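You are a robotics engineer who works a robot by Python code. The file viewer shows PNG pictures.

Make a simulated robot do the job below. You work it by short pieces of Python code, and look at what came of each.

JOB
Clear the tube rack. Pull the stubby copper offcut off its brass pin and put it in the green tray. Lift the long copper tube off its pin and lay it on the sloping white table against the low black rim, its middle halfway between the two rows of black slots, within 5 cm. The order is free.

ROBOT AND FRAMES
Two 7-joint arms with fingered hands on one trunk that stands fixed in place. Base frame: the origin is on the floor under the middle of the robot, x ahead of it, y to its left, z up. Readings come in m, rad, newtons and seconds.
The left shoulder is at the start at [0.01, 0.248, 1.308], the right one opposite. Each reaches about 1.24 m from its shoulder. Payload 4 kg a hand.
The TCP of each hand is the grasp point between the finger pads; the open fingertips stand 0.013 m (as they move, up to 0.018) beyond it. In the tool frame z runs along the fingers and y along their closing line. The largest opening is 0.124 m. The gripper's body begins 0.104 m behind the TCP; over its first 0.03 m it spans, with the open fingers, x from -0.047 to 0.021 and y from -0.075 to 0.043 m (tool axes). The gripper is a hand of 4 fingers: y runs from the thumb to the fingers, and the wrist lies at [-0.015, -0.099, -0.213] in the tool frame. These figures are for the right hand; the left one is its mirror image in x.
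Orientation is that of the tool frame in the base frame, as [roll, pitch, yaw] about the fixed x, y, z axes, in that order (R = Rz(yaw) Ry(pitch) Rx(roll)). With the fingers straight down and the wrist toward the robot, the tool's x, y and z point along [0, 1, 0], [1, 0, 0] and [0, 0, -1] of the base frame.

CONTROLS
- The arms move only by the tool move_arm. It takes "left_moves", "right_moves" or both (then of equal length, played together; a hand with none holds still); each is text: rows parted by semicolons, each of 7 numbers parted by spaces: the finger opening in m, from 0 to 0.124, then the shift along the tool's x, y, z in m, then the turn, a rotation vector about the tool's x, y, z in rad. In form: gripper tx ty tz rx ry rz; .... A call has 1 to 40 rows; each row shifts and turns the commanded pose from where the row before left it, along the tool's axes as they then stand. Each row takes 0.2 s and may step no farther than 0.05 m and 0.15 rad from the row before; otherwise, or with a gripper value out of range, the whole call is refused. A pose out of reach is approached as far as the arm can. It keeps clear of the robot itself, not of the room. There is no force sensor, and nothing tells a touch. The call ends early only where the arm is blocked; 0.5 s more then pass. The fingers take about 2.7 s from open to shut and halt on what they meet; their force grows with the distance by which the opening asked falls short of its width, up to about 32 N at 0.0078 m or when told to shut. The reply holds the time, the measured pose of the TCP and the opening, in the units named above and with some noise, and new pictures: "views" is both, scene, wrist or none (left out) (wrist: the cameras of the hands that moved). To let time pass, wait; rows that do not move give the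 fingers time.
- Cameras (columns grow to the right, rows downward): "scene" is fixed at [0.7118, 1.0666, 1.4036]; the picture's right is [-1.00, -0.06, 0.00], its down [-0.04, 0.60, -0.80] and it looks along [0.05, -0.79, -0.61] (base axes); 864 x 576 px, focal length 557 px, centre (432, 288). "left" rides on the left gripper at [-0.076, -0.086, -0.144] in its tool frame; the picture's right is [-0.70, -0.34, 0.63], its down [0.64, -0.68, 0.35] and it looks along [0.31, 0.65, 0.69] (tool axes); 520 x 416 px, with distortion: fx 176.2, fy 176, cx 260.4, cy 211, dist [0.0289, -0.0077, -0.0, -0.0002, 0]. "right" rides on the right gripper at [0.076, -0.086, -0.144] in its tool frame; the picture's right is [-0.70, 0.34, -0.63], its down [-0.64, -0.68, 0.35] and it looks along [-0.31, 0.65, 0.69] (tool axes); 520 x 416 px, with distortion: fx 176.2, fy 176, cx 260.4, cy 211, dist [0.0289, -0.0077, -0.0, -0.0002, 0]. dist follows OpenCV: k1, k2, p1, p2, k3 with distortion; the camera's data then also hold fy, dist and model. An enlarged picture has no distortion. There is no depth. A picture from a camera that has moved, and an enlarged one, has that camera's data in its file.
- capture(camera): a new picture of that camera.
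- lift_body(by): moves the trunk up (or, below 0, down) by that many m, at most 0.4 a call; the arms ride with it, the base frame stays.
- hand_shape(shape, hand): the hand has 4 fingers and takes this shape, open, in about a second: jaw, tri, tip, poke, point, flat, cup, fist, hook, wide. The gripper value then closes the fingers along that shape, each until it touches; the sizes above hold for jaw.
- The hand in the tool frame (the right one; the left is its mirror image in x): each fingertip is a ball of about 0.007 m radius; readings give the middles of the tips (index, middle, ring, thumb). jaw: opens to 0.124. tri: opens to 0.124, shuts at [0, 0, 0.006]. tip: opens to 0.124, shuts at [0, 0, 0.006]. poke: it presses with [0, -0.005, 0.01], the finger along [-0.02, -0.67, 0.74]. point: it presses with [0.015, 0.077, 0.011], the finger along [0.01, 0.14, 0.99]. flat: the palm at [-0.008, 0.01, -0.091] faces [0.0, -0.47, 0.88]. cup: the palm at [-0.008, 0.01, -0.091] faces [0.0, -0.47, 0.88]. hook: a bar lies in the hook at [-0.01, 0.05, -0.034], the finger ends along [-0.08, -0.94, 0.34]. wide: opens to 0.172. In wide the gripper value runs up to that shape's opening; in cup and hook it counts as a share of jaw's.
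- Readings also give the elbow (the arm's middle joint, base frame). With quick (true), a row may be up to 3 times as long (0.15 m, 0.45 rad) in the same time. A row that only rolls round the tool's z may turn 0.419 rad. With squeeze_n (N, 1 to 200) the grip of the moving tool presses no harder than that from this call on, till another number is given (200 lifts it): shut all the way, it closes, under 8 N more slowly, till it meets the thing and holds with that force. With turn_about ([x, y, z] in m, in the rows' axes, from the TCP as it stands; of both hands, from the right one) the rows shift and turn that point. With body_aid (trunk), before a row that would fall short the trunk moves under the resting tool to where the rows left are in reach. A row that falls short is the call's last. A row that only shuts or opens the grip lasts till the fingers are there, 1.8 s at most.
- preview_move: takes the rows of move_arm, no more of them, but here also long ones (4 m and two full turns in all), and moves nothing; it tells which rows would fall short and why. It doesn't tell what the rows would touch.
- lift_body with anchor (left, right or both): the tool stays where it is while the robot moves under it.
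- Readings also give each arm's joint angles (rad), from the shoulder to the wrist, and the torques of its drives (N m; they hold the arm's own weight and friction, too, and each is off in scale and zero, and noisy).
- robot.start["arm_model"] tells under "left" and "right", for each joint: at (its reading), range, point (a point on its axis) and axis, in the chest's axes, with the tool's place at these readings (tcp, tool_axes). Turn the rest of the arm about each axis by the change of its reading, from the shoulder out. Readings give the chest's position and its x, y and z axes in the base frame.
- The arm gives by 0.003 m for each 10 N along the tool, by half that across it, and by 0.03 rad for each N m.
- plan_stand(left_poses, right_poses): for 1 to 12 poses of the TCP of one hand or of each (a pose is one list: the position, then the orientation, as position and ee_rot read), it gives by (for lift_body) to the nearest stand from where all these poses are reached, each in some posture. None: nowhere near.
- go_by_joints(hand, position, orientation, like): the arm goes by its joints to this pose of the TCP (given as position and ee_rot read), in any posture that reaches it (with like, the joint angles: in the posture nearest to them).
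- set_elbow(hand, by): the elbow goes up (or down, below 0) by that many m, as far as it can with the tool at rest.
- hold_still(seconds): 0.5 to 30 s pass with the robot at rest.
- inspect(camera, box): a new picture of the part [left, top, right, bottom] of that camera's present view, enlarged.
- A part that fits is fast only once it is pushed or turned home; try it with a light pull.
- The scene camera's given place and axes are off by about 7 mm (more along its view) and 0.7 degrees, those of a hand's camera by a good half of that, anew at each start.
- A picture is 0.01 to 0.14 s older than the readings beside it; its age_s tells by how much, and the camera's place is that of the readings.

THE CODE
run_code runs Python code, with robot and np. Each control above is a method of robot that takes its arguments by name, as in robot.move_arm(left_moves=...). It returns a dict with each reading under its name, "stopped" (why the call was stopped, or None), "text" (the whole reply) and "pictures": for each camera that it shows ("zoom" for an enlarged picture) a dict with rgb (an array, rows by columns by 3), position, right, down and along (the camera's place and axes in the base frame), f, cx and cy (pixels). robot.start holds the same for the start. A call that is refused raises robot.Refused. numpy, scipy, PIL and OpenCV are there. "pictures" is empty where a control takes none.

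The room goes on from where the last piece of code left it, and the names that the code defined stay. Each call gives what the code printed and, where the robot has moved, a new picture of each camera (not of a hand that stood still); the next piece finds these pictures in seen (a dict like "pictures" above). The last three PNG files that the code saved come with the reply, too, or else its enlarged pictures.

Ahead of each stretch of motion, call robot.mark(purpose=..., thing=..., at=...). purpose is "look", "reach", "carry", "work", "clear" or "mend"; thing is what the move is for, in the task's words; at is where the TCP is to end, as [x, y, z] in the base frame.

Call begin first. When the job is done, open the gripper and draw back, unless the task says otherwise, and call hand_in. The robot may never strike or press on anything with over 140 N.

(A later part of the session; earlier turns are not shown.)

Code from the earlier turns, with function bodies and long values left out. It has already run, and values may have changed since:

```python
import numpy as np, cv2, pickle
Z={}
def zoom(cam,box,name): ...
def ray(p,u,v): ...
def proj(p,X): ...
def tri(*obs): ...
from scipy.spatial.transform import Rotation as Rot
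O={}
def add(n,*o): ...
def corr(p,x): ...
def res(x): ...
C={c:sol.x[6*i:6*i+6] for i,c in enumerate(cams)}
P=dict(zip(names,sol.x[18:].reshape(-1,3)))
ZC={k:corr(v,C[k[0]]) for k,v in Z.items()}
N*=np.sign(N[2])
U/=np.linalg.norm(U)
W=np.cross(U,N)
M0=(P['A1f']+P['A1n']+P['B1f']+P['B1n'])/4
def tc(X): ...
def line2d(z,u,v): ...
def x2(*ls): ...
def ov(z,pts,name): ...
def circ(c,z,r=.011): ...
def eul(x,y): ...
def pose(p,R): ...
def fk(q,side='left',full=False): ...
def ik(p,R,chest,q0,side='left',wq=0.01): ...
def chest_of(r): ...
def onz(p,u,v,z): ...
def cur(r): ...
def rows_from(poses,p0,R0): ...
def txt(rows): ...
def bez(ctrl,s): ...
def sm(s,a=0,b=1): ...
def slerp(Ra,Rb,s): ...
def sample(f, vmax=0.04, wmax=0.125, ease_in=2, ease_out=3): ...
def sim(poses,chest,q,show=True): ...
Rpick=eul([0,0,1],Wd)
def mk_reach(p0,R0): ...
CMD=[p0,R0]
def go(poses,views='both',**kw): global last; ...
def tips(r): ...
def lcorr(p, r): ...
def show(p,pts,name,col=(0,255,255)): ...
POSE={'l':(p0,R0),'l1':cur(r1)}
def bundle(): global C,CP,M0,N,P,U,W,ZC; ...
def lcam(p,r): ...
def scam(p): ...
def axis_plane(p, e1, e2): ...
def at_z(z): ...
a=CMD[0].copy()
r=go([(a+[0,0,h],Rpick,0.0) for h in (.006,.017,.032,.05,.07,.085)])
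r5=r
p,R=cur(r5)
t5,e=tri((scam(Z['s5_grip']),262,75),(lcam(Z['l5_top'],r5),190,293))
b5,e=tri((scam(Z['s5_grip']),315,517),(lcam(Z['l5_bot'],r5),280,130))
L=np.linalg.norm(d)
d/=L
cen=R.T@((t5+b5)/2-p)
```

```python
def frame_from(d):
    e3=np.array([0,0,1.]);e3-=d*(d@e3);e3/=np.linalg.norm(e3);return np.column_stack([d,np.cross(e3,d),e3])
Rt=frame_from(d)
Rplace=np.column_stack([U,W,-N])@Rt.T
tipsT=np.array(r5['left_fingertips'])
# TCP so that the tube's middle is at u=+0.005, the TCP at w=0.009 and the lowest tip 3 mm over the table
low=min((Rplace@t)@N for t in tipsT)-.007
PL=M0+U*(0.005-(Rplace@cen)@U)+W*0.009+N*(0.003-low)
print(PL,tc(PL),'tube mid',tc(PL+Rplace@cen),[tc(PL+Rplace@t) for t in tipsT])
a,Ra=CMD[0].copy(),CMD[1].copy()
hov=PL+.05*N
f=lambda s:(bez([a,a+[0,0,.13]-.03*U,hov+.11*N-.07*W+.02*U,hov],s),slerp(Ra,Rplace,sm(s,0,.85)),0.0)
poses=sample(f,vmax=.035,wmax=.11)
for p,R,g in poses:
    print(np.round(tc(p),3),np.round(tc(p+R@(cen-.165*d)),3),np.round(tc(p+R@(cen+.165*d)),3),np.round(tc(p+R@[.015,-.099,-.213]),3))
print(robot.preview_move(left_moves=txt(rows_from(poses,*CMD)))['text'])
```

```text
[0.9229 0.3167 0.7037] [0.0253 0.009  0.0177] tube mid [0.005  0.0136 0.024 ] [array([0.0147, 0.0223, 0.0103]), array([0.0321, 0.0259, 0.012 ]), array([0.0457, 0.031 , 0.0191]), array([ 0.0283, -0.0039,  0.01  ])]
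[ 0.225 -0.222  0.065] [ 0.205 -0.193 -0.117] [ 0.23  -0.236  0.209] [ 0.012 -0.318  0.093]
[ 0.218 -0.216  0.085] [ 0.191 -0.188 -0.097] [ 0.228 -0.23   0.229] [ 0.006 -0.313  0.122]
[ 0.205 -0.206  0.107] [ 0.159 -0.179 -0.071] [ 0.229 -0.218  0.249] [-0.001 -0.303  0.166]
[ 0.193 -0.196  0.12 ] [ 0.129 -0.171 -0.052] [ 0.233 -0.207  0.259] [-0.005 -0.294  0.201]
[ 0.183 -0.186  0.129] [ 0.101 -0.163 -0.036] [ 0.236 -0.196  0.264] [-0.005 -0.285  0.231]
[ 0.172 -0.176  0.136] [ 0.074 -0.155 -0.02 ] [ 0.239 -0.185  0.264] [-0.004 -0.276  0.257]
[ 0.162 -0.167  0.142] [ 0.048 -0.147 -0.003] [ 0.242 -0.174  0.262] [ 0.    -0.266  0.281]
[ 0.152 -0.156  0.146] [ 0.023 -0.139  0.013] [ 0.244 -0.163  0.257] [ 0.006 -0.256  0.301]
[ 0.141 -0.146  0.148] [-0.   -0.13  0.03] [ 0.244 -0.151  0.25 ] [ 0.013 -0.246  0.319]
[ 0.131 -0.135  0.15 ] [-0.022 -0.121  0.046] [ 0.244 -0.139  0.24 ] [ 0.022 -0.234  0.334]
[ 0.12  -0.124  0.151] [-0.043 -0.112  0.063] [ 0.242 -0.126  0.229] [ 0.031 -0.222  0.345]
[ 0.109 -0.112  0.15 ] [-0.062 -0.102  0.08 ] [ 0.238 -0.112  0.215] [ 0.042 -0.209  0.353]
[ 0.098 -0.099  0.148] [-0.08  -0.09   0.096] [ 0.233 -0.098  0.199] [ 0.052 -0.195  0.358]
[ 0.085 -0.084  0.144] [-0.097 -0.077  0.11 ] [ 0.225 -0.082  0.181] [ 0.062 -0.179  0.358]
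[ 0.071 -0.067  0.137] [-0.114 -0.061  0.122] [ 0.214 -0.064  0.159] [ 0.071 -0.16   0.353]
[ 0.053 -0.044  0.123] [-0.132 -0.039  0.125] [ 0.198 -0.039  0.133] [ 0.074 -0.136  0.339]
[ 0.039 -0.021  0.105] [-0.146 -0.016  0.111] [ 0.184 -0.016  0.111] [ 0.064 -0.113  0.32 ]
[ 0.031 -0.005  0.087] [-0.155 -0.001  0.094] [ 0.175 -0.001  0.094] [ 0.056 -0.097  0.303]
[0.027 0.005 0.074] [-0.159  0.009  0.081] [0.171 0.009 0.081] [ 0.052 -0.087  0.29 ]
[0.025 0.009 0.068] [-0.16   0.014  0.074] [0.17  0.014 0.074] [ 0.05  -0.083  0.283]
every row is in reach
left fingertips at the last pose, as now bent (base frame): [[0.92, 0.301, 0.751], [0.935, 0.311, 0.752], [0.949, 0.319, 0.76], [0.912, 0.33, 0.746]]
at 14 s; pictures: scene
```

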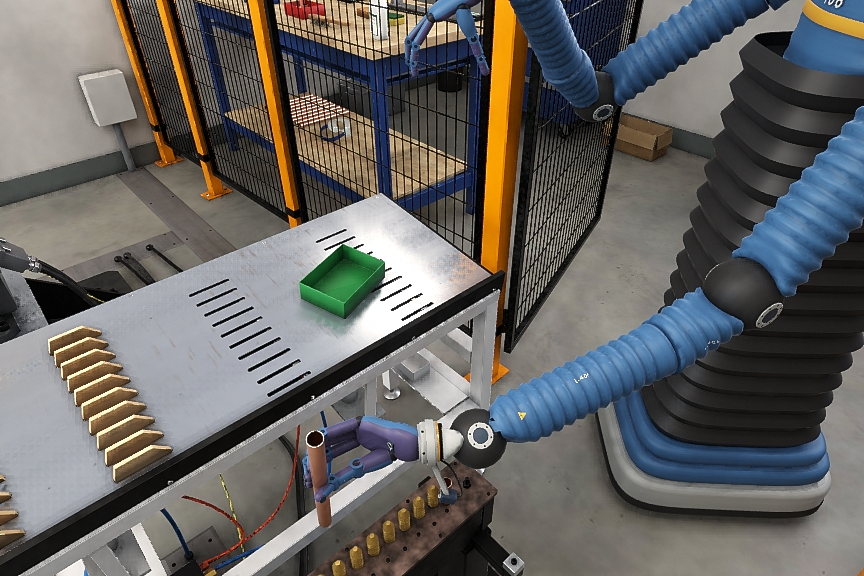

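```python
robot.mark(purpose='carry',thing='long copper tube',at=[float(v) for v in PL])
r=go(poses);r6=r
zoom('left',[165,290,255,362],'l6_top');zoom('left',[335,45,425,117],'l6_bot');zoom('scene',[220,260,460,420],'s6_grip')
```

```text
stopped None rows 20 err [-0.     -0.0025  0.0014] [-0.0013  0.0017  0.0021]
t: 19.2
left_position: [0.9182, 0.319, 0.7546]
left_ee_rot: [3.03, -0.099, 0.535]
left_gripper_width: 0.0107
left_shape: jaw
left_fingertips: [[-0.0081, 0.0145, 0.0051], [0.0096, 0.0128, 0.0064], [0.0261, 0.0174, 0.0007], [0.0007, -0.0076, 0.0084]]
left_joint angles: [1.175, 0.649, -1.555, 0.962, 2.121, -0.654, -1.18]
left_joint torques: [46.6, 10.11, 18.07, 0.36, 1.0, 0.78, 0.25]
left_elbow: [0.4139, 0.5316, 1.1437]
left joints allow a turn about the tool's z of: [0.873, -0.349]
trunk travel left (down, up): [-0.463, 0.015]
chest position: [-0.0224, 0.0026, 1.3069]
chest axes: [[1.0, 0.0001, -0.0067], [-0.0001, 1.0, -0.0021], [0.0067, 0.0021, 1.0]]
at 19 s; pictures: scene, left, 066_zoom.png, 067_zoom.png, 068_zoom.png
```

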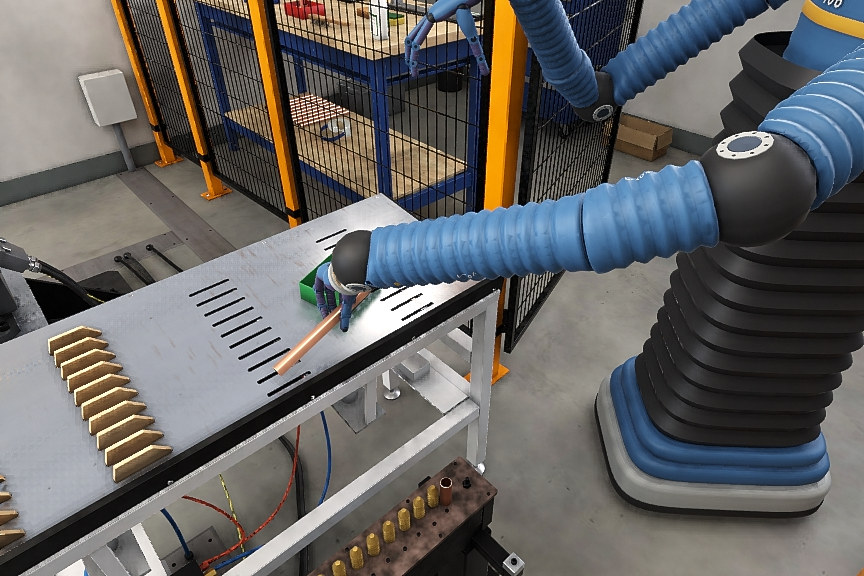

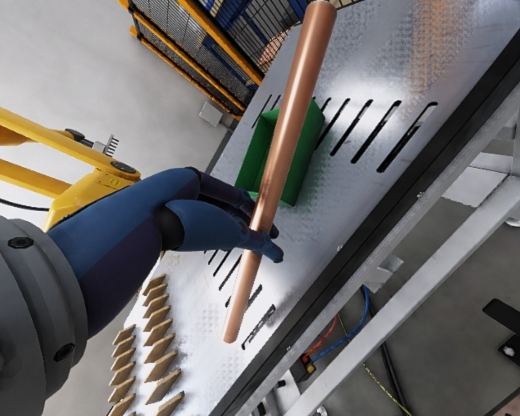

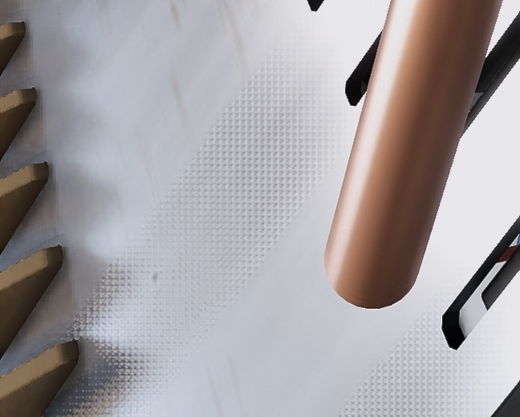

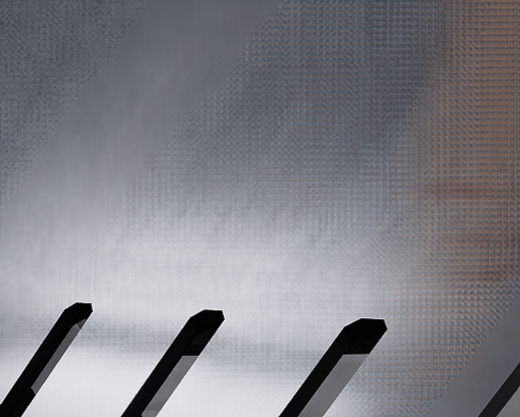

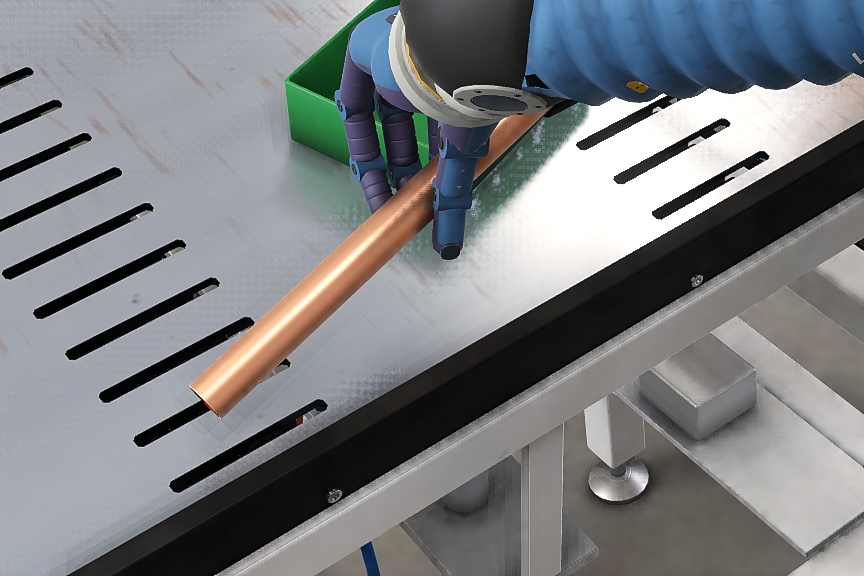

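```python
zoom('left',[270,0,370,80],'l6_bot');zoom('left',[210,170,320,258],'l6_grip');zoom('right',[20,70,220,230],'r6_tube')
```

```text
at 19 s; pictures: 070_zoom.png, 071_zoom.png, 072_zoom.png
```

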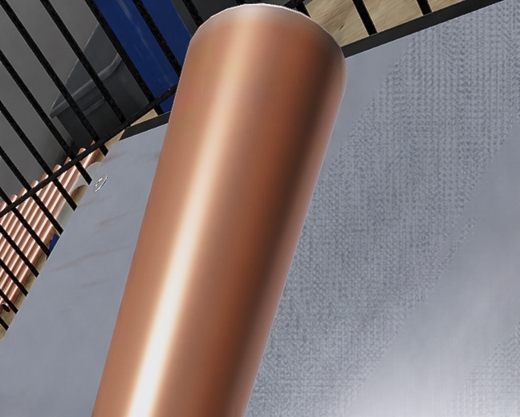

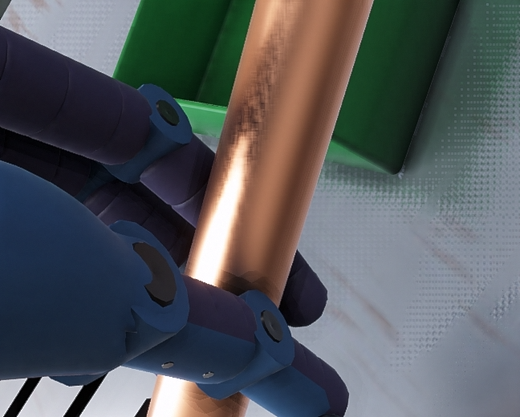

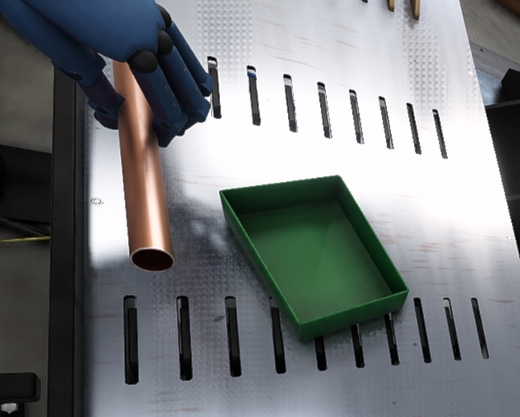

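```python
def rcam(p): return corr(p,C['r'])
p,R=cur(r6)
t6,e=tri((scam(Z['s6_grip']),206,402),(lcam(Z['l6_top'],r6),371,270));print(t6,e,R.T@(t6-p),tc(t6))
b6,e=tri((rcam(Z['r6_tube']),152,259),(lcam(Z['l6_bot'],r6),268,54));print(b6,e,R.T@(b6-p),tc(b6))
d=R.T@(t6-b6);L=np.linalg.norm(d);d/=L;cen=R.T@((t6+b6)/2-p)
print(L,d,cen,'at x=0',cen-d*cen[0]/d[0],np.degrees(np.arctan2(d[1:],d[0])))
zoom('left',[230,60,460,244],'l6_tab')
show(lcam(Z['l6_tab'],r6),[P[n] for n in P if n[0] in 'ABTr'],'a.png',(255,0,0))
show(rcam(Z['r6_tube']),[P[n] for n in P if n[0] in 'ABTr']+list(tips(r6)),'b.png',(255,0,0))
```

```text
[1.0171 0.4164 0.722 ] [2.7212920046289967e-05, 2.7212920046216885e-05] [ 0.1308 -0.0383  0.0417] [0.1623 0.0078 0.0366]
[0.8106 0.1861 0.8277] [0.0009063691049997814, 0.0009063691049996393] [-0.1523  0.069  -0.0814] [-0.1467  0.0381  0.1387]
0.32683698709517045 [ 0.8663 -0.3281  0.3767] [-0.0107  0.0154 -0.0199] at x=0 [ 0.      0.0113 -0.0152] [-20.7431  23.5046]
at 19 s; pictures: a.png, b.png
```

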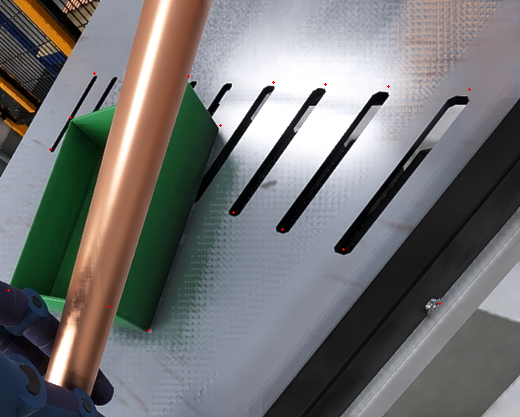

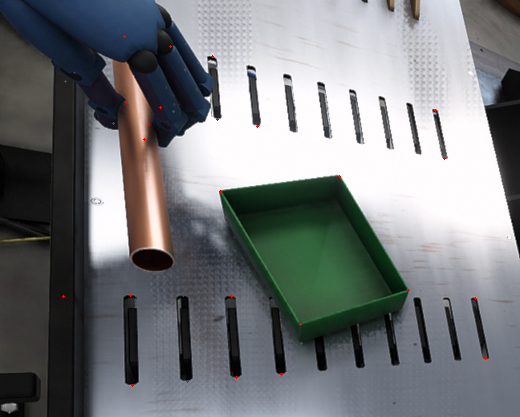

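```python
POSE['l6']=cur(r6)
for n,u,v in [('B1f',338,252),('B1n',464,97),('B2f',279,232),('B2n',385,93),('B3f',232,215),('B3n',322,88),('B4n',272,86),('T1b',149,330),('rs2',432,304),('B10f',50,151),('B10n',94,76)]: add(n,('l6_tab',u,v))
add('A1f',('l6_top',452,348));add('A2f',('l6_top',352,106))
bundle()
print(P['T1'],tc(P['T1']),P['offtop'],P['p1'])
p,R=cur(r6)
t6,e=tri((scam(Z['s6_grip']),206,402),(ZC['l6_top'],371,270));print(t6,e,R.T@(t6-p),tc(t6))
b6,e=tri((rcam(Z['r6_tube']),152,259),(ZC['l6_bot'],268,54));print(b6,e,R.T@(b6-p),tc(b6))
d=R.T@(t6-b6);L=np.linalg.norm(d);d/=L;cen=R.T@((t6+b6)/2-p)
Rt=frame_from(d);tipsT=np.array(r6['left_fingertips'])
for roll in (-20,-10,0,10,20):
    Rp=np.column_stack([U,W,-N])@Rot.from_euler('x',roll,degrees=True).as_matrix()@Rt.T
    B=np.array([U,W,N])
    print(roll,np.round([B@Rp@(t-cen) for t in tipsT],3).tolist(),'wrist',B@Rp@(np.array([.015,-.099,-.213])-cen),'cam',B@Rp@(np.array([-.076,-.086,-.144])-cen),'knuckle',B@Rp@(np.array([-.012,.05,-.04])-cen))
```

```text
{'s': array([ 0.0001,  0.0023, -0.0032, -0.0051, -0.0082, -0.005 ]), 'l': array([-0.0038,  0.0012,  0.0027,  0.001 ,  0.0013,  0.0045]), 'r': array([ 0.0029, -0.0021, -0.0028, -0.0051, -0.0001, -0.0087])} {'l': array([-0.    , -0.0005, -0.    ,  0.0009, -0.0004, -0.0001]), 'l1': array([-0.    ,  0.0006, -0.0001,  0.0001, -0.001 ,  0.0008]), 'l6': array([-0.0005,  0.0002,  0.0011, -0.0008,  0.0013,  0.0001])} 4.309097970185026 69.00614134800246
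N [-0.0945  0.0951  0.991 ] U [ 0.7056  0.7086 -0.0007] M0 [0.9012 0.3029 0.684 ]
[0.9328 0.2449 0.7373] [-0.0189  0.07    0.0442] [0.728  0.467  0.5005] [0.752  0.4718 0.4928]
[1.0175 0.4168 0.722 ] [0.00025713769174024283, 0.0002571376917403333] [ 0.1314 -0.0384  0.0418] [0.1628 0.0072 0.0375]
[0.8102 0.1844 0.8291] [0.0005414363096837957, 0.0005414363096840271] [-0.1534  0.0704 -0.0828] [-0.1483  0.0385  0.1411]
-20 [[0.013, 0.007, -0.021], [0.029, 0.01, -0.015], [0.04, 0.016, -0.001], [0.029, -0.01, -0.024]] wrist [-0.0123 -0.1616  0.1571] cam [-0.0692 -0.1473  0.0582] knuckle [-0.0195  0.025   0.023 ]
-10 [[0.013, 0.004, -0.022], [0.029, 0.007, -0.016], [0.04, 0.015, -0.004], [0.029, -0.014, -0.022]] wrist [-0.0123 -0.1319  0.1828] cam [-0.0692 -0.1349  0.0829] knuckle [-0.0195  0.0286  0.0183]
0 [[0.013, -0.0, -0.022], [0.029, 0.004, -0.017], [0.04, 0.015, -0.007], [0.029, -0.018, -0.019]] wrist [-0.0123 -0.0982  0.2029] cam [-0.0692 -0.1185  0.1051] knuckle [-0.0195  0.0314  0.0131]
10 [[0.013, -0.004, -0.022], [0.029, 0.001, -0.018], [0.04, 0.013, -0.009], [0.029, -0.021, -0.016]] wrist [-0.0123 -0.0614  0.2169] cam [-0.0692 -0.0984  0.1241] knuckle [-0.0195  0.0332  0.0074]
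20 [[0.013, -0.008, -0.021], [0.029, -0.002, -0.018], [0.04, 0.011, -0.011], [0.029, -0.023, -0.012]] wrist [-0.0123 -0.0229  0.2242] cam [-0.0692 -0.0754  0.1393] knuckle [-0.0195  0.034   0.0016]
at 19 s; pictures: none, as the robot has not moved
```

```python
O['A2f']=[o for o in O['A2f'] if o[0]!='l6_top']
print('A1f,A2f,A3f in l6_top',proj(ZC['l6_top'],np.array([P['A1f'],P['A2f'],P['A3f']])))
bundle()
p,R=cur(r6)
Rplace=np.column_stack([U,W,-N])@Rot.from_euler('x',-8,degrees=True).as_matrix()@Rt.T
low=min((Rplace@(t-cen))@N for t in tipsT)-.007
Cgoal=M0+.010*U+.014*W+(0.004-low)*N
err=p-CMD[0]
PL=Cgoal-Rplace@cen
a,Ra=CMD[0].copy(),CMD[1].copy();C0=a+Ra@cen;C1=Cgoal-err
def f(s):
    Rs=slerp(Ra,Rplace,sm(s,0,.85));return (C0+(C1-C0)*s-Rs@cen,Rs,0.0)
poses=sample(f,vmax=.014,wmax=.075,ease_in=1,ease_out=2)
for p,R,g in poses:
    p=p+err
    print(np.round(tc(p),3),np.round(tc(p+R@(cen-.165*d)),3),np.round(tc(p+R@(cen+.165*d)),3),np.round(tc(p+R@tipsT[3]),3),np.round(tc(p+R@tipsT[0]),3))
print(robot.preview_move(left_moves=txt(rows_from(poses,*CMD)))['text'])
```

```text
A1f,A2f,A3f in l6_top [[446.9998 345.2948]
 [388.4626 209.5092]
 [344.2436 102.0983]]
{'s': array([ 0.0011,  0.0024, -0.0037, -0.0055, -0.0062, -0.0046]), 'l': array([-0.0035,  0.0012,  0.0029,  0.0018,  0.0032,  0.0037]), 'r': array([ 0.0035, -0.0021, -0.0033, -0.0047,  0.0006, -0.0077])} {'l': array([ 0.0001, -0.0004,  0.0001,  0.0001, -0.0006,  0.0012]), 'l1': array([-0.0003,  0.0007, -0.0003, -0.0004, -0.0009,  0.0012]), 'l6': array([-0.0005, -0.    ,  0.0013,  0.0004, -0.    , -0.0013])} 0.402199028486052 1.3323160783030896
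N [-0.0932  0.0949  0.9911] U [ 0.7047  0.7095 -0.0017] M0 [0.901  0.3031 0.6839]
[0.024 0.01  0.064] [-0.149  0.036  0.132] [0.164 0.008 0.034] [0.027 0.002 0.056] [0.013 0.021 0.058]
[0.026 0.009 0.056] [-0.152  0.032  0.114] [0.168 0.01  0.035] [0.03  0.002 0.048] [0.015 0.021 0.049]
[0.027 0.008 0.05 ] [-0.154  0.028  0.098] [0.17  0.012 0.038] [0.032 0.002 0.042] [0.017 0.02  0.044]
[0.029 0.008 0.045] [-0.155  0.024  0.083] [0.172 0.013 0.041] [0.034 0.002 0.038] [0.018 0.02  0.038]
[0.03  0.008 0.04 ] [-0.156  0.02   0.066] [0.173 0.015 0.045] [0.036 0.002 0.032] [0.02  0.02  0.032]
[0.032 0.007 0.031] [-0.156  0.016  0.047] [0.174 0.016 0.045] [0.038 0.001 0.024] [0.022 0.019 0.023]
[0.032 0.006 0.023] [-0.155  0.015  0.037] [0.175 0.015 0.037] [ 0.039 -0.     0.016] [0.022 0.017 0.015]
[0.033 0.005 0.019] [-0.155  0.014  0.033] [0.175 0.014 0.033] [ 0.039 -0.001  0.012] [0.023 0.017 0.011]
every row is in reach
left fingertips at the last pose, as now bent (base frame): [[0.928, 0.31, 0.698], [0.941, 0.318, 0.705], [0.954, 0.321, 0.717], [0.927, 0.333, 0.697]]
at 19 s; pictures: scene
```

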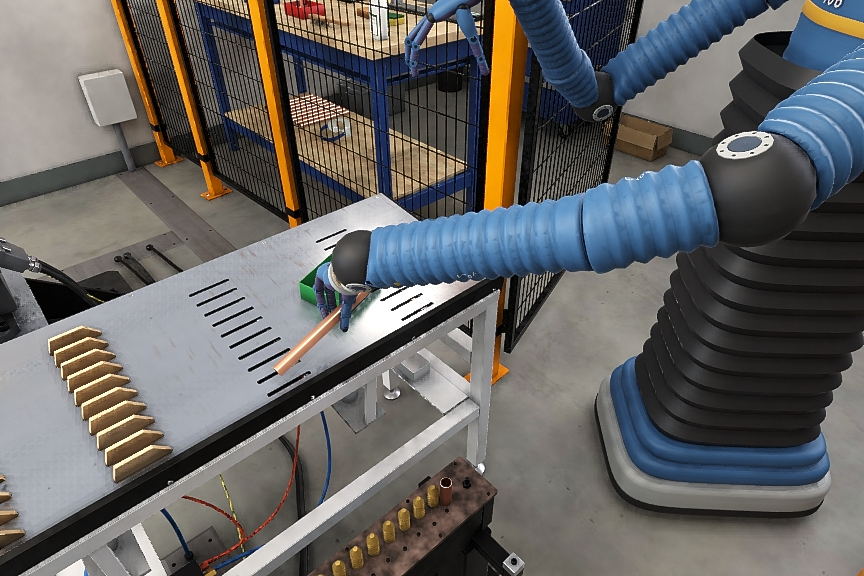

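```python
robot.mark(purpose='carry',thing='long copper tube',at=[float(v) for v in PL])
r=go(poses);r7=r
zoom('left',[165,290,255,362],'l7_top');zoom('left',[210,170,320,258],'l7_grip');zoom('scene',[240,280,432,408],'s7_grip');zoom('right',[20,70,170,220],'r7_tube')
print([tc(t) for t in tips(r7)])
```

```text
stopped None rows 8 err [-0.0011 -0.002   0.0022] [-0.0019 -0.0022  0.0032]
t: 21.0
left_position: [0.9245, 0.3251, 0.7041]
left_ee_rot: [3.002, -0.451, 0.514]
left_gripper_width: 0.0107
left_shape: jaw
left_fingertips: [[-0.0076, 0.013, 0.0055], [0.0096, 0.0128, 0.0064], [0.0261, 0.0174, 0.0007], [0.0014, -0.0082, 0.0079]]
left_joint angles: [1.094, 0.679, -1.581, 1.066, 1.965, -0.297, -1.306]
left_joint torques: [44.44, 11.98, 18.51, 0.8, 0.54, 1.14, 0.36]
left_elbow: [0.387, 0.5495, 1.1106]
left joints allow a turn about the tool's z of: [2.443, -0.175]
trunk travel left (down, up): [-0.463, 0.015]
chest position: [-0.022, 0.0033, 1.3059]
chest axes: [[1.0, 0.0, -0.0066], [0.0, 1.0, -0.0022], [0.0066, 0.0022, 1.0]]
[array([0.0234, 0.0146, 0.0118]), array([0.0387, 0.0197, 0.0179]), array([0.0493, 0.0282, 0.0297]), array([ 0.039 , -0.0025,  0.0132])]
at 21 s; pictures: scene, left, 078_zoom.png, 079_zoom.png, 080_zoom.png
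```

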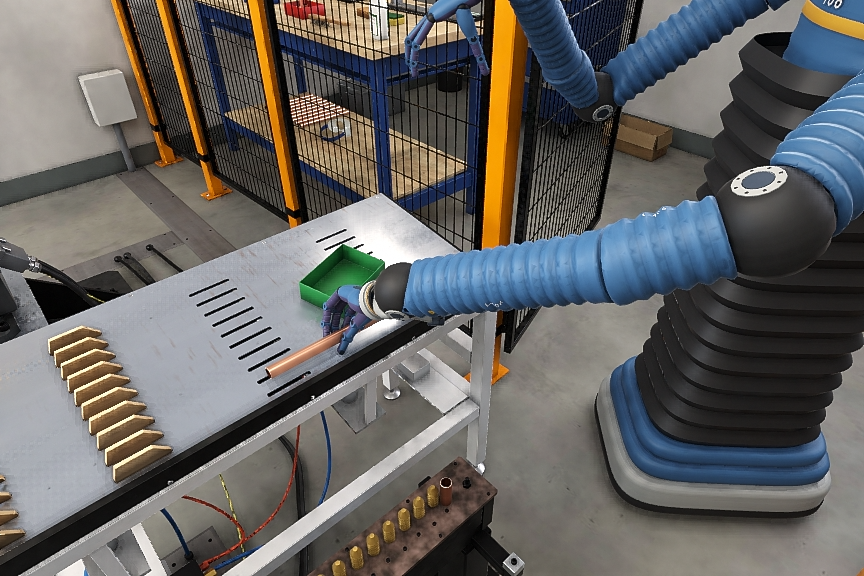

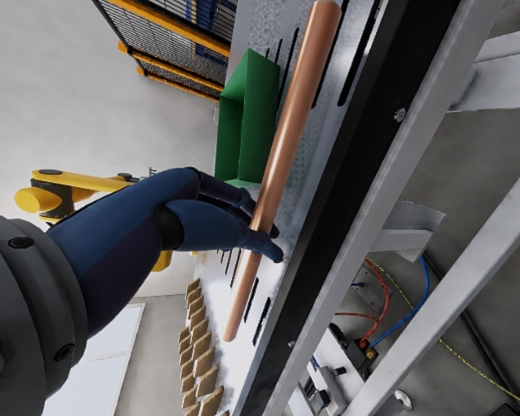

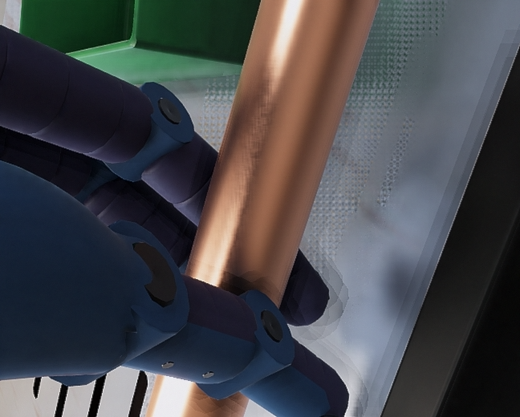

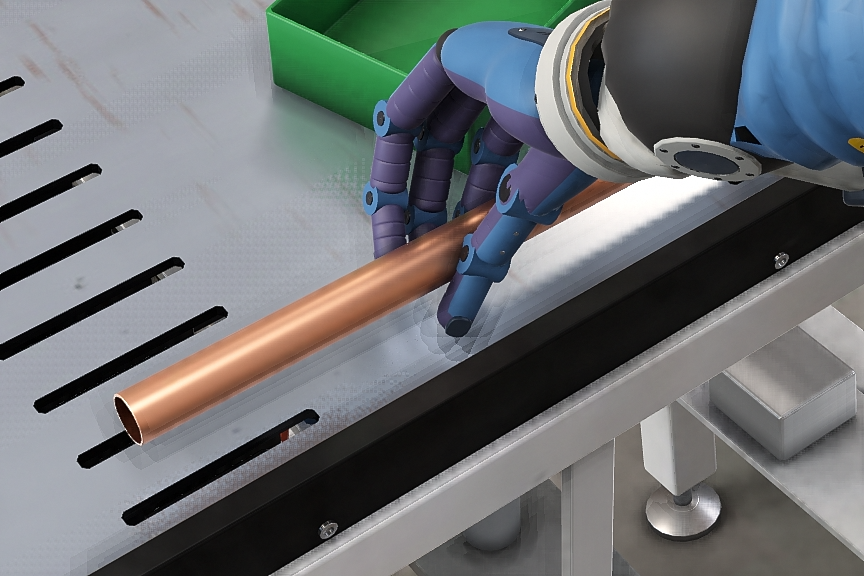

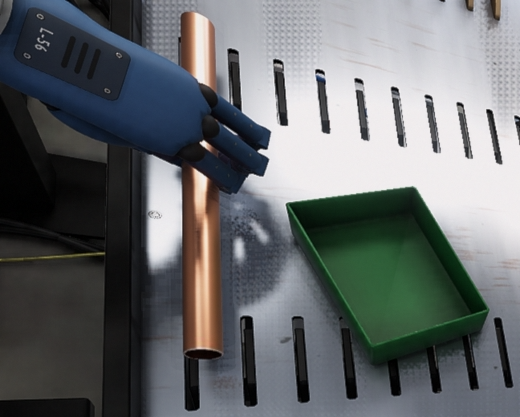

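```python
a,Ra=CMD[0].copy(),CMD[1].copy()
b=a-.002*N+.001*W
robot.mark(purpose='clear',thing='long copper tube',at=[float(v) for v in b])
r=go([(a+(b-a)*s,Ra,g) for s,g in [(.5,.008),(1,.014),(1,.02),(1,.026),(1,.032),(1,.038)]]);r8=r
zoom('left',[210,170,320,258],'l8_grip');zoom('scene',[240,280,432,408],'s8_grip');zoom('right',[20,70,170,220],'r8_tube')
print([tc(t) for t in tips(r8)])
```

```text
stopped None rows 6 err [ 0.0012 -0.0014  0.0036] [-0.0019 -0.0022  0.0032]
t: 23.0
left_position: [0.9277, 0.3248, 0.7037]
left_ee_rot: [3.002, -0.451, 0.514]
left_gripper_width: 0.0381
left_shape: jaw
left_fingertips: [[-0.0079, 0.0257, 0.0052], [0.0093, 0.0265, 0.0045], [0.0255, 0.0269, 0.0002], [-0.0003, -0.0274, 0.0073]]
left_joint angles: [1.089, 0.674, -1.573, 1.058, 1.969, -0.302, -1.314]
left_joint torques: [42.25, 10.85, 16.82, 0.34, 0.58, 0.88, 0.26]
left_elbow: [0.391, 0.5485, 1.1081]
left joints allow a turn about the tool's z of: [2.269, -0.175]
trunk travel left (down, up): [-0.463, 0.015]
chest position: [-0.0223, 0.0032, 1.3059]
chest axes: [[1.0, 0.0, -0.0064], [0.0, 1.0, -0.0022], [0.0064, 0.0022, 1.0]]
[array([0.0209, 0.0288, 0.0112]), array([0.0352, 0.0347, 0.0188]), array([0.0475, 0.0394, 0.0292]), array([ 0.0456, -0.0188,  0.0124])]
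at 23 s; pictures: scene, left, 083_zoom.png, 084_zoom.png, 085_zoom.png
```

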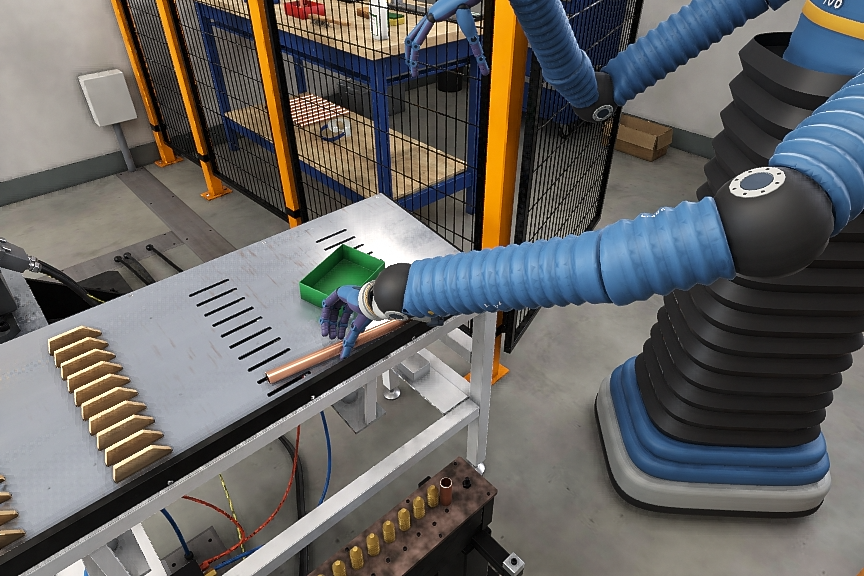

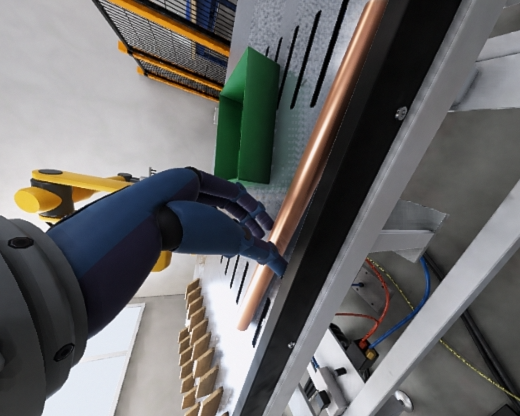

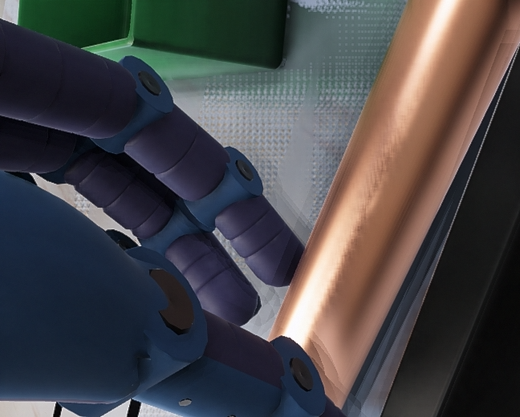

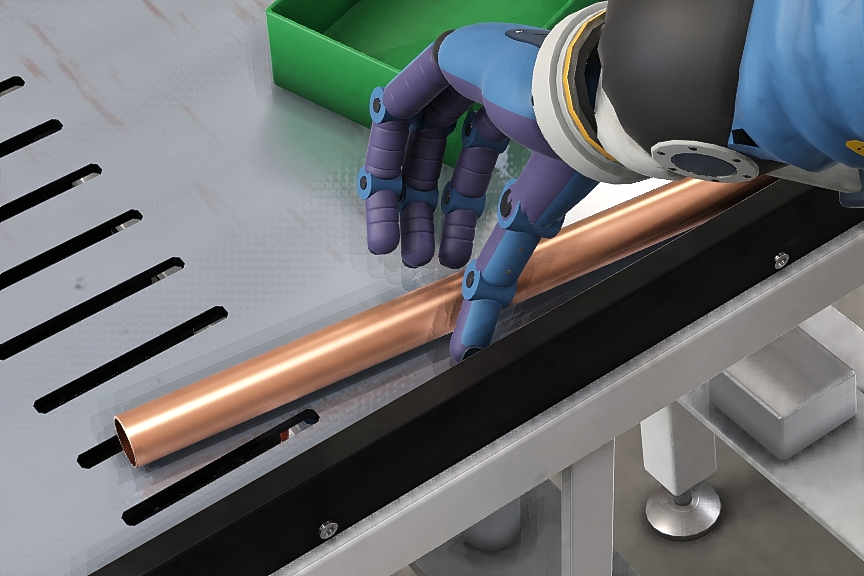

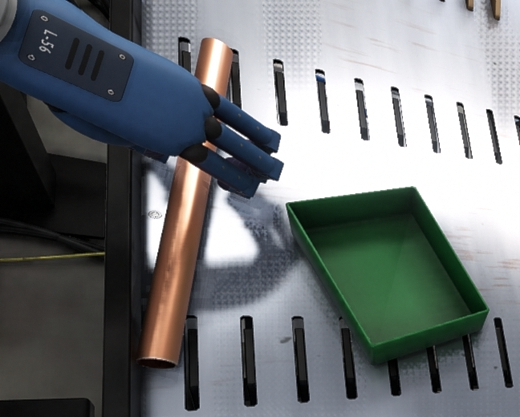

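```python
def tilted(xdir,down,tilt=21):
    dn=np.array(down,float);dn/=np.linalg.norm(dn);x=np.array(xdir,float);x-=dn*(x@dn);x/=np.linalg.norm(x)
    return np.column_stack([x,np.cross(dn,x),dn])@Rot.from_euler('x',-tilt,degrees=True).as_matrix()
dp=P['p1']-P['offtop'];ang=np.arctan2(dp[1],dp[0])+np.radians(3)
Roff=tilted([np.cos(ang),np.sin(ang),0],[0,0,-1]);print(np.degrees(ang),'down in tool',Roff.T@[0,0,-1],P['offtop'],P['p1'])
bdir=np.array([np.sin(ang),-np.cos(ang),0])
OFF=P['offtop']+[0,0,-.017]-.002*bdir
TR=(P['T1']+P['T2']+P['T3']+P['T4'])/4
Rtray=tilted(P['T1']-P['T4'],-N)
q8=np.array(r8['left_joint angles']);c8=chest_of(r8)
for dz in (0,-.1,-.15,-.2):
    print(dz);sim([(OFF+[0,0,.25],Roff,0),(OFF+[0,0,.1],Roff,0),(OFF,Roff,0),(OFF+[0,0,.3],Roff,0),(TR+.05*N,Rtray,0),(TR,Rtray,0)],(c8[0]+[0,0,dz],c8[1]),q8)
a,Ra=CMD[0].copy(),CMD[1].copy()
up=a+.05*N
H=OFF+[0,0,.235]
def f(s): return (bez([up,up+.07*N,H+[0,0,.07]+.03*W,H],s),slerp(Ra,Roff,sm(s,0,1)),.038+.02*sm(s,0,.5))
poses=[(a+h*N+.15*min(h,.012)*W,Ra,.038) for h in (.004,.011,.021,.034,.05)]+sample(f,vmax=.04,ease_in=1)
for p,R,g in poses: print(np.round(tc(p),3),np.round(tc(p+R@[-.01,.07,-.04]),3),np.round(tc(p+R@[0,-.035,.012]),3))
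print(robot.preview_move(left_moves=txt(rows_from(poses,*CMD)))['text'])
```

```text
14.382508580591825 down in tool [ 0.     -0.3584  0.9336] [0.7275 0.4671 0.5007] [0.7514 0.4719 0.493 ]
0
[0.727 0.469 0.734] [ 0.87  0.97 -1.28  1.11  2.51 -1.04 -1.78] e0.001 elb [0.27 0.66 1.11] wr [0.7  0.64 0.9 ] [ 0.09 -0.35  0.26]
[0.727 0.469 0.584] [ 0.78  0.72 -1.25  0.68  2.55 -1.15 -2.03] e0.001 elb [0.31 0.57 1.02] wr [0.7  0.64 0.75] [ 0.09 -0.37  0.11]
[0.727 0.469 0.484] [ 0.78  0.46 -1.23  0.16  2.56 -1.28 -2.25] e0.022 elb [0.36 0.45 0.97] wr [0.68 0.62 0.66] [ 0.07 -0.38  0.03]
[0.727 0.469 0.784] [ 0.91  1.02 -1.27  1.19  2.49 -1.04 -1.71] e0.001 elb [0.26 0.67 1.13] wr [0.7  0.64 0.95] [ 0.1  -0.34  0.31]
[0.945 0.161 0.797] [ 1.25  0.6  -1.8   1.24  2.86  0.22 -1.27] e0.002 elb [0.44 0.51 1.16] wr [0.78 0.26 0.94] [-0.11 -0.02  0.26]
[0.95  0.157 0.747] [ 1.15  0.55 -1.7   1.14  2.78  0.18 -1.27] e0.000 elb [0.43 0.49 1.11] wr [0.79 0.26 0.89] [-0.11 -0.02  0.21]
-0.1
[0.727 0.469 0.734] [ 0.99  1.08 -1.33  1.27  2.5  -1.02 -1.65] e0.000 elb [0.25 0.69 1.06] wr [0.7  0.64 0.9 ] [ 0.09 -0.35  0.26]
[0.727 0.469 0.584] [ 0.85  0.91 -1.31  0.99  2.55 -1.05 -1.87] e0.000 elb [0.28 0.63 0.98] wr [0.7  0.64 0.75] [ 0.09 -0.37  0.11]
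[0.727 0.469 0.484] [ 0.79  0.73 -1.29  0.67  2.58 -1.14 -2.04] e0.000 elb [0.31 0.57 0.93] wr [0.7  0.64 0.65] [ 0.09 -0.38  0.01]
[0.727 0.469 0.784] [ 1.02  1.11 -1.29  1.33  2.46 -1.05 -1.57] e0.001 elb [0.24 0.7  1.08] wr [0.7  0.64 0.95] [ 0.09 -0.34  0.31]
[0.945 0.161 0.797] [ 1.56  0.6  -2.12  1.38  2.86  0.28 -1.  ] e0.003 elb [0.46 0.52 1.18] wr [0.78 0.26 0.94] [-0.11 -0.02  0.26]
[0.95  0.157 0.747] [ 1.46  0.58 -2.06  1.3   2.79  0.27 -0.99] e0.000 elb [0.46 0.5  1.14] wr [0.79 0.26 0.89] [-0.11 -0.02  0.21]
-0.15
[0.727 0.469 0.734] [ 1.06  1.12 -1.34  1.33  2.49 -1.03 -1.58] e0.000 elb [0.24 0.7  1.04] wr [0.7  0.64 0.9 ] [ 0.09 -0.35  0.26]
[0.727 0.469 0.584] [ 0.9   0.97 -1.33  1.1   2.54 -1.03 -1.8 ] e0.000 elb [0.27 0.66 0.96] wr [0.7  0.64 0.75] [ 0.09 -0.37  0.11]
[0.727 0.469 0.484] [ 0.82  0.83 -1.31  0.86  2.58 -1.08 -1.96] e0.000 elb [0.3  0.61 0.91] wr [0.7  0.64 0.65] [ 0.09 -0.38  0.01]
[0.727 0.469 0.784] [ 1.08  1.15 -1.29  1.38  2.45 -1.06 -1.5 ] e0.000 elb [0.24 0.71 1.05] wr [0.7  0.64 0.95] [ 0.09 -0.34  0.31]
[0.945 0.161 0.797] [ 0.75  0.46 -0.62  1.43  0.73 -0.71  0.08] e0.002 elb [0.36 0.46 0.83] wr [0.79 0.26 0.94] [-0.11 -0.02  0.26]
[0.95  0.157 0.747] [ 0.72  0.44 -0.63  1.37  0.71 -0.64  0.06] e0.000 elb [0.35 0.45 0.82] wr [0.79 0.26 0.89] [-0.11 -0.02  0.21]
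-0.2
[0.727 0.469 0.734] [ 1.12  1.15 -1.35  1.38  2.48 -1.05 -1.51] e0.000 elb [0.24 0.71 1.01] wr [0.7  0.64 0.9 ] [ 0.09 -0.35  0.26]
[0.727 0.469 0.584] [ 0.96  1.03 -1.35  1.2   2.53 -1.02 -1.73] e0.000 elb [0.26 0.67 0.94] wr [0.7  0.64 0.75] [ 0.09 -0.37  0.11]
[0.727 0.469 0.484] [ 0.86  0.91 -1.33  0.99  2.57 -1.05 -1.88] e0.000 elb [0.28 0.63 0.89] wr [0.7  0.64 0.65] [ 0.09 -0.38  0.01]
[0.727 0.469 0.784] [ 1.15  1.17 -1.3   1.42  2.44 -1.08 -1.43] e0.000 elb [0.23 0.71 1.02] wr [0.7  0.64 0.95] [ 0.09 -0.34  0.31]
[0.945 0.161 0.797] [ 0.83  0.51 -0.68  1.47  0.75 -0.74  0.17] e0.002 elb [0.37 0.48 0.82] wr [0.79 0.26 0.94] [-0.11 -0.02  0.26]
[0.95  0.157 0.747] [ 0.8   0.49 -0.7   1.42  0.72 -0.67  0.16] e0.000 elb [0.37 0.47 0.8 ] wr [0.79 0.26 0.89] [-0.11 -0.02  0.21]
[0.034 0.005 0.02 ] [-0.013  0.062  0.052] [ 0.05  -0.027  0.009]
[0.034 0.006 0.027] [-0.013  0.064  0.059] [ 0.05  -0.026  0.016]
[0.034 0.006 0.037] [-0.013  0.064  0.069] [ 0.05  -0.026  0.026]
[0.034 0.006 0.05 ] [-0.013  0.064  0.082] [ 0.05  -0.026  0.039]
[0.034 0.006 0.066] [-0.013  0.064  0.098] [ 0.05  -0.026  0.055]
[ 0.033 -0.002  0.085] [-0.014  0.056  0.118] [ 0.049 -0.033  0.074]
[ 0.027 -0.033  0.108] [-0.019  0.023  0.145] [ 0.043 -0.064  0.095]
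[ 0.02  -0.071  0.117] [-0.024 -0.018  0.159] [ 0.036 -0.101  0.102]
[ 0.013 -0.11   0.118] [-0.029 -0.059  0.165] [ 0.029 -0.14   0.102]
[ 0.006 -0.15   0.114] [-0.034 -0.1    0.164] [ 0.022 -0.178  0.096]
[ 0.    -0.187  0.103] [-0.037 -0.139  0.157] [ 0.015 -0.215  0.083]
[-0.003 -0.213  0.088] [-0.039 -0.166  0.144] [ 0.011 -0.241  0.068]
[-0.005 -0.228  0.075] [-0.04  -0.181  0.131] [ 0.01  -0.255  0.054]
[-0.005 -0.234  0.066] [-0.04  -0.187  0.123] [ 0.01  -0.261  0.046]
every row is in reach
left fingertips at the last pose, as now bent (base frame): [[0.726, 0.44, 0.726], [0.742, 0.445, 0.727], [0.759, 0.45, 0.731], [0.722, 0.49, 0.705]]
at 23 s; pictures: scene
```

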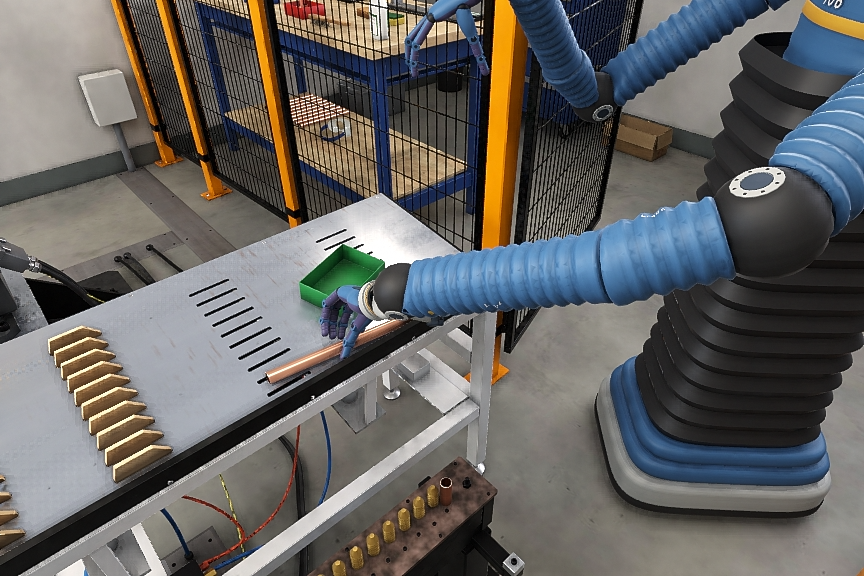

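```python
robot.mark(purpose='clear',thing='long copper tube',at=[float(v) for v in H])
r=go(poses);r9=r
zoom('scene',[240,280,432,408],'s9_tube');zoom('right',[20,70,170,220],'r9_tube')
```

```text
stopped None rows 14 err [-0.0002 -0.0015  0.0042] [ 0.0011 -0.0007 -0.001 ]
t: 26.8
left_position: [0.7268, 0.4675, 0.7229]
left_ee_rot: [2.776, -0.001, 0.25]
left_gripper_width: 0.0582
left_shape: jaw
left_fingertips: [[-0.0078, 0.0358, 0.0047], [0.0083, 0.0362, 0.0049], [0.0263, 0.036, 0.0], [0.0006, -0.0367, 0.0051]]
left_joint angles: [0.855, 0.963, -1.26, 1.11, 2.491, -1.03, -1.784]
left_joint torques: [32.24, 21.87, 17.24, 1.0, 1.17, -0.07, 0.21]
left_elbow: [0.2615, 0.6556, 1.1018]
left joints allow a turn about the tool's z of: [1.571, -1.047]
trunk travel left (down, up): [-0.463, 0.015]
chest position: [-0.0225, 0.0059, 1.3047]
chest axes: [[1.0, 0.0, -0.0056], [0.0, 1.0, -0.0034], [0.0056, 0.0034, 1.0]]
at 27 s; pictures: scene, left, 090_zoom.png, 091_zoom.png
```

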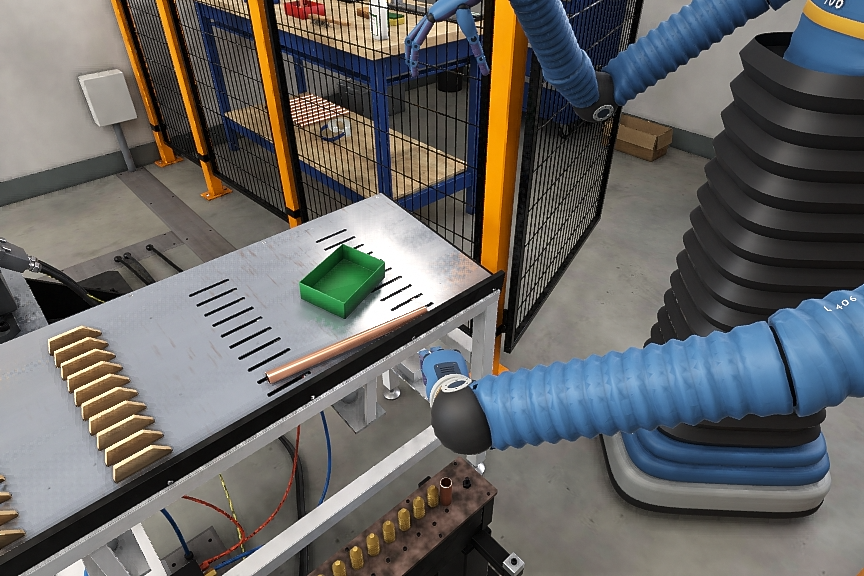

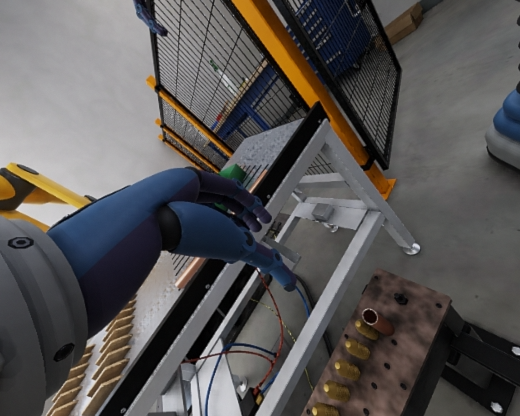

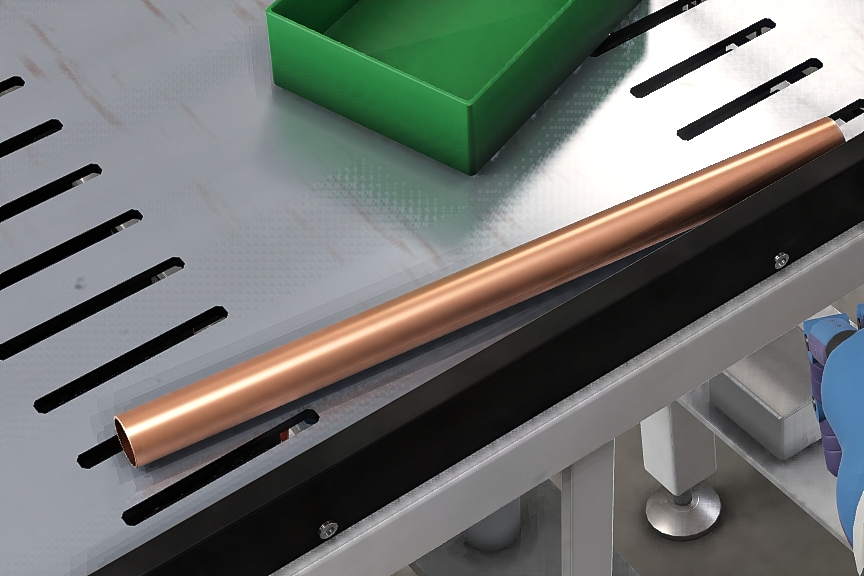

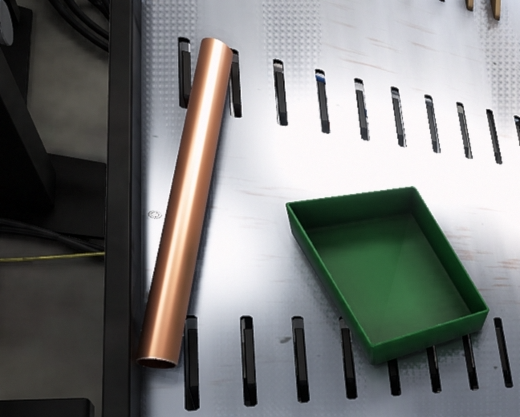

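```python
zoom('left',[315,265,455,377],'l9_off')
robot.mark(purpose='reach',thing='stubby copper offcut',at=[float(v) for v in OFF])
r=robot.hand_shape(shape='tri',hand='left');print(r['stopped'],r['left_fingertips'],r['left_gripper_width'],r['left_position'])
r=robot.lift_body(by=-0.13);r10=r;print(r['text'])
zoom('left',[260,200,460,360],'l10_off')
```

```text
None [[-0.008, 0.0686, 0.005], [0.0091, 0.0688, 0.0049], [0.0243, -0.0107, -0.0641], [0.0004, -0.0683, 0.0023]] 0.1214 [0.7269, 0.4672, 0.7224]
t: 29.9
left_position: [0.7263, 0.4664, 0.593]
left_ee_rot: [2.771, 0.0, 0.249]
left_gripper_width: 0.1234
left_shape: tri
left_fingertips: [[-0.008, 0.0686, 0.005], [0.0088, 0.0685, 0.0052], [0.0242, -0.0113, -0.0666], [-0.0001, -0.0687, 0.0008]]
left_joint angles: [0.504, 0.745, -0.379, 1.148, 1.843, -1.328, -1.55]
left_joint torques: [30.4, 26.77, 14.57, 9.08, 1.31, 0.13, 0.23]
left_elbow: [0.2225, 0.5889, 0.8382]
right_position: [0.7427, -0.0572, 0.9581]
right_ee_rot: [-3.141, 0.001, 1.571]
right_gripper_width: 0.1239
right_shape: jaw
right_fingertips: [[0.0076, 0.0686, 0.0047], [-0.0087, 0.069, 0.0047], [-0.0266, 0.0695, 0.0], [0.0001, -0.0689, 0.0009]]
right_joint angles: [0.775, 0.051, -0.394, 1.899, 0.084, -1.946, 0.422]
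right_joint torques: [42.21, -2.2, 3.89, 9.85, -0.32, 0.83, 0.14]
right_elbow: [0.3911, -0.2608, 0.8083]
trunk travel left (down, up): [-0.333, 0.145]
chest position: [-0.0141, 0.0035, 1.1757]
chest axes: [[0.9984, -0.0002, -0.0561], [0.0, 1.0, -0.0032], [0.0561, 0.0032, 0.9984]]
at 30 s; pictures: scene, right, left, 093_zoom.png, 096_zoom.png
```

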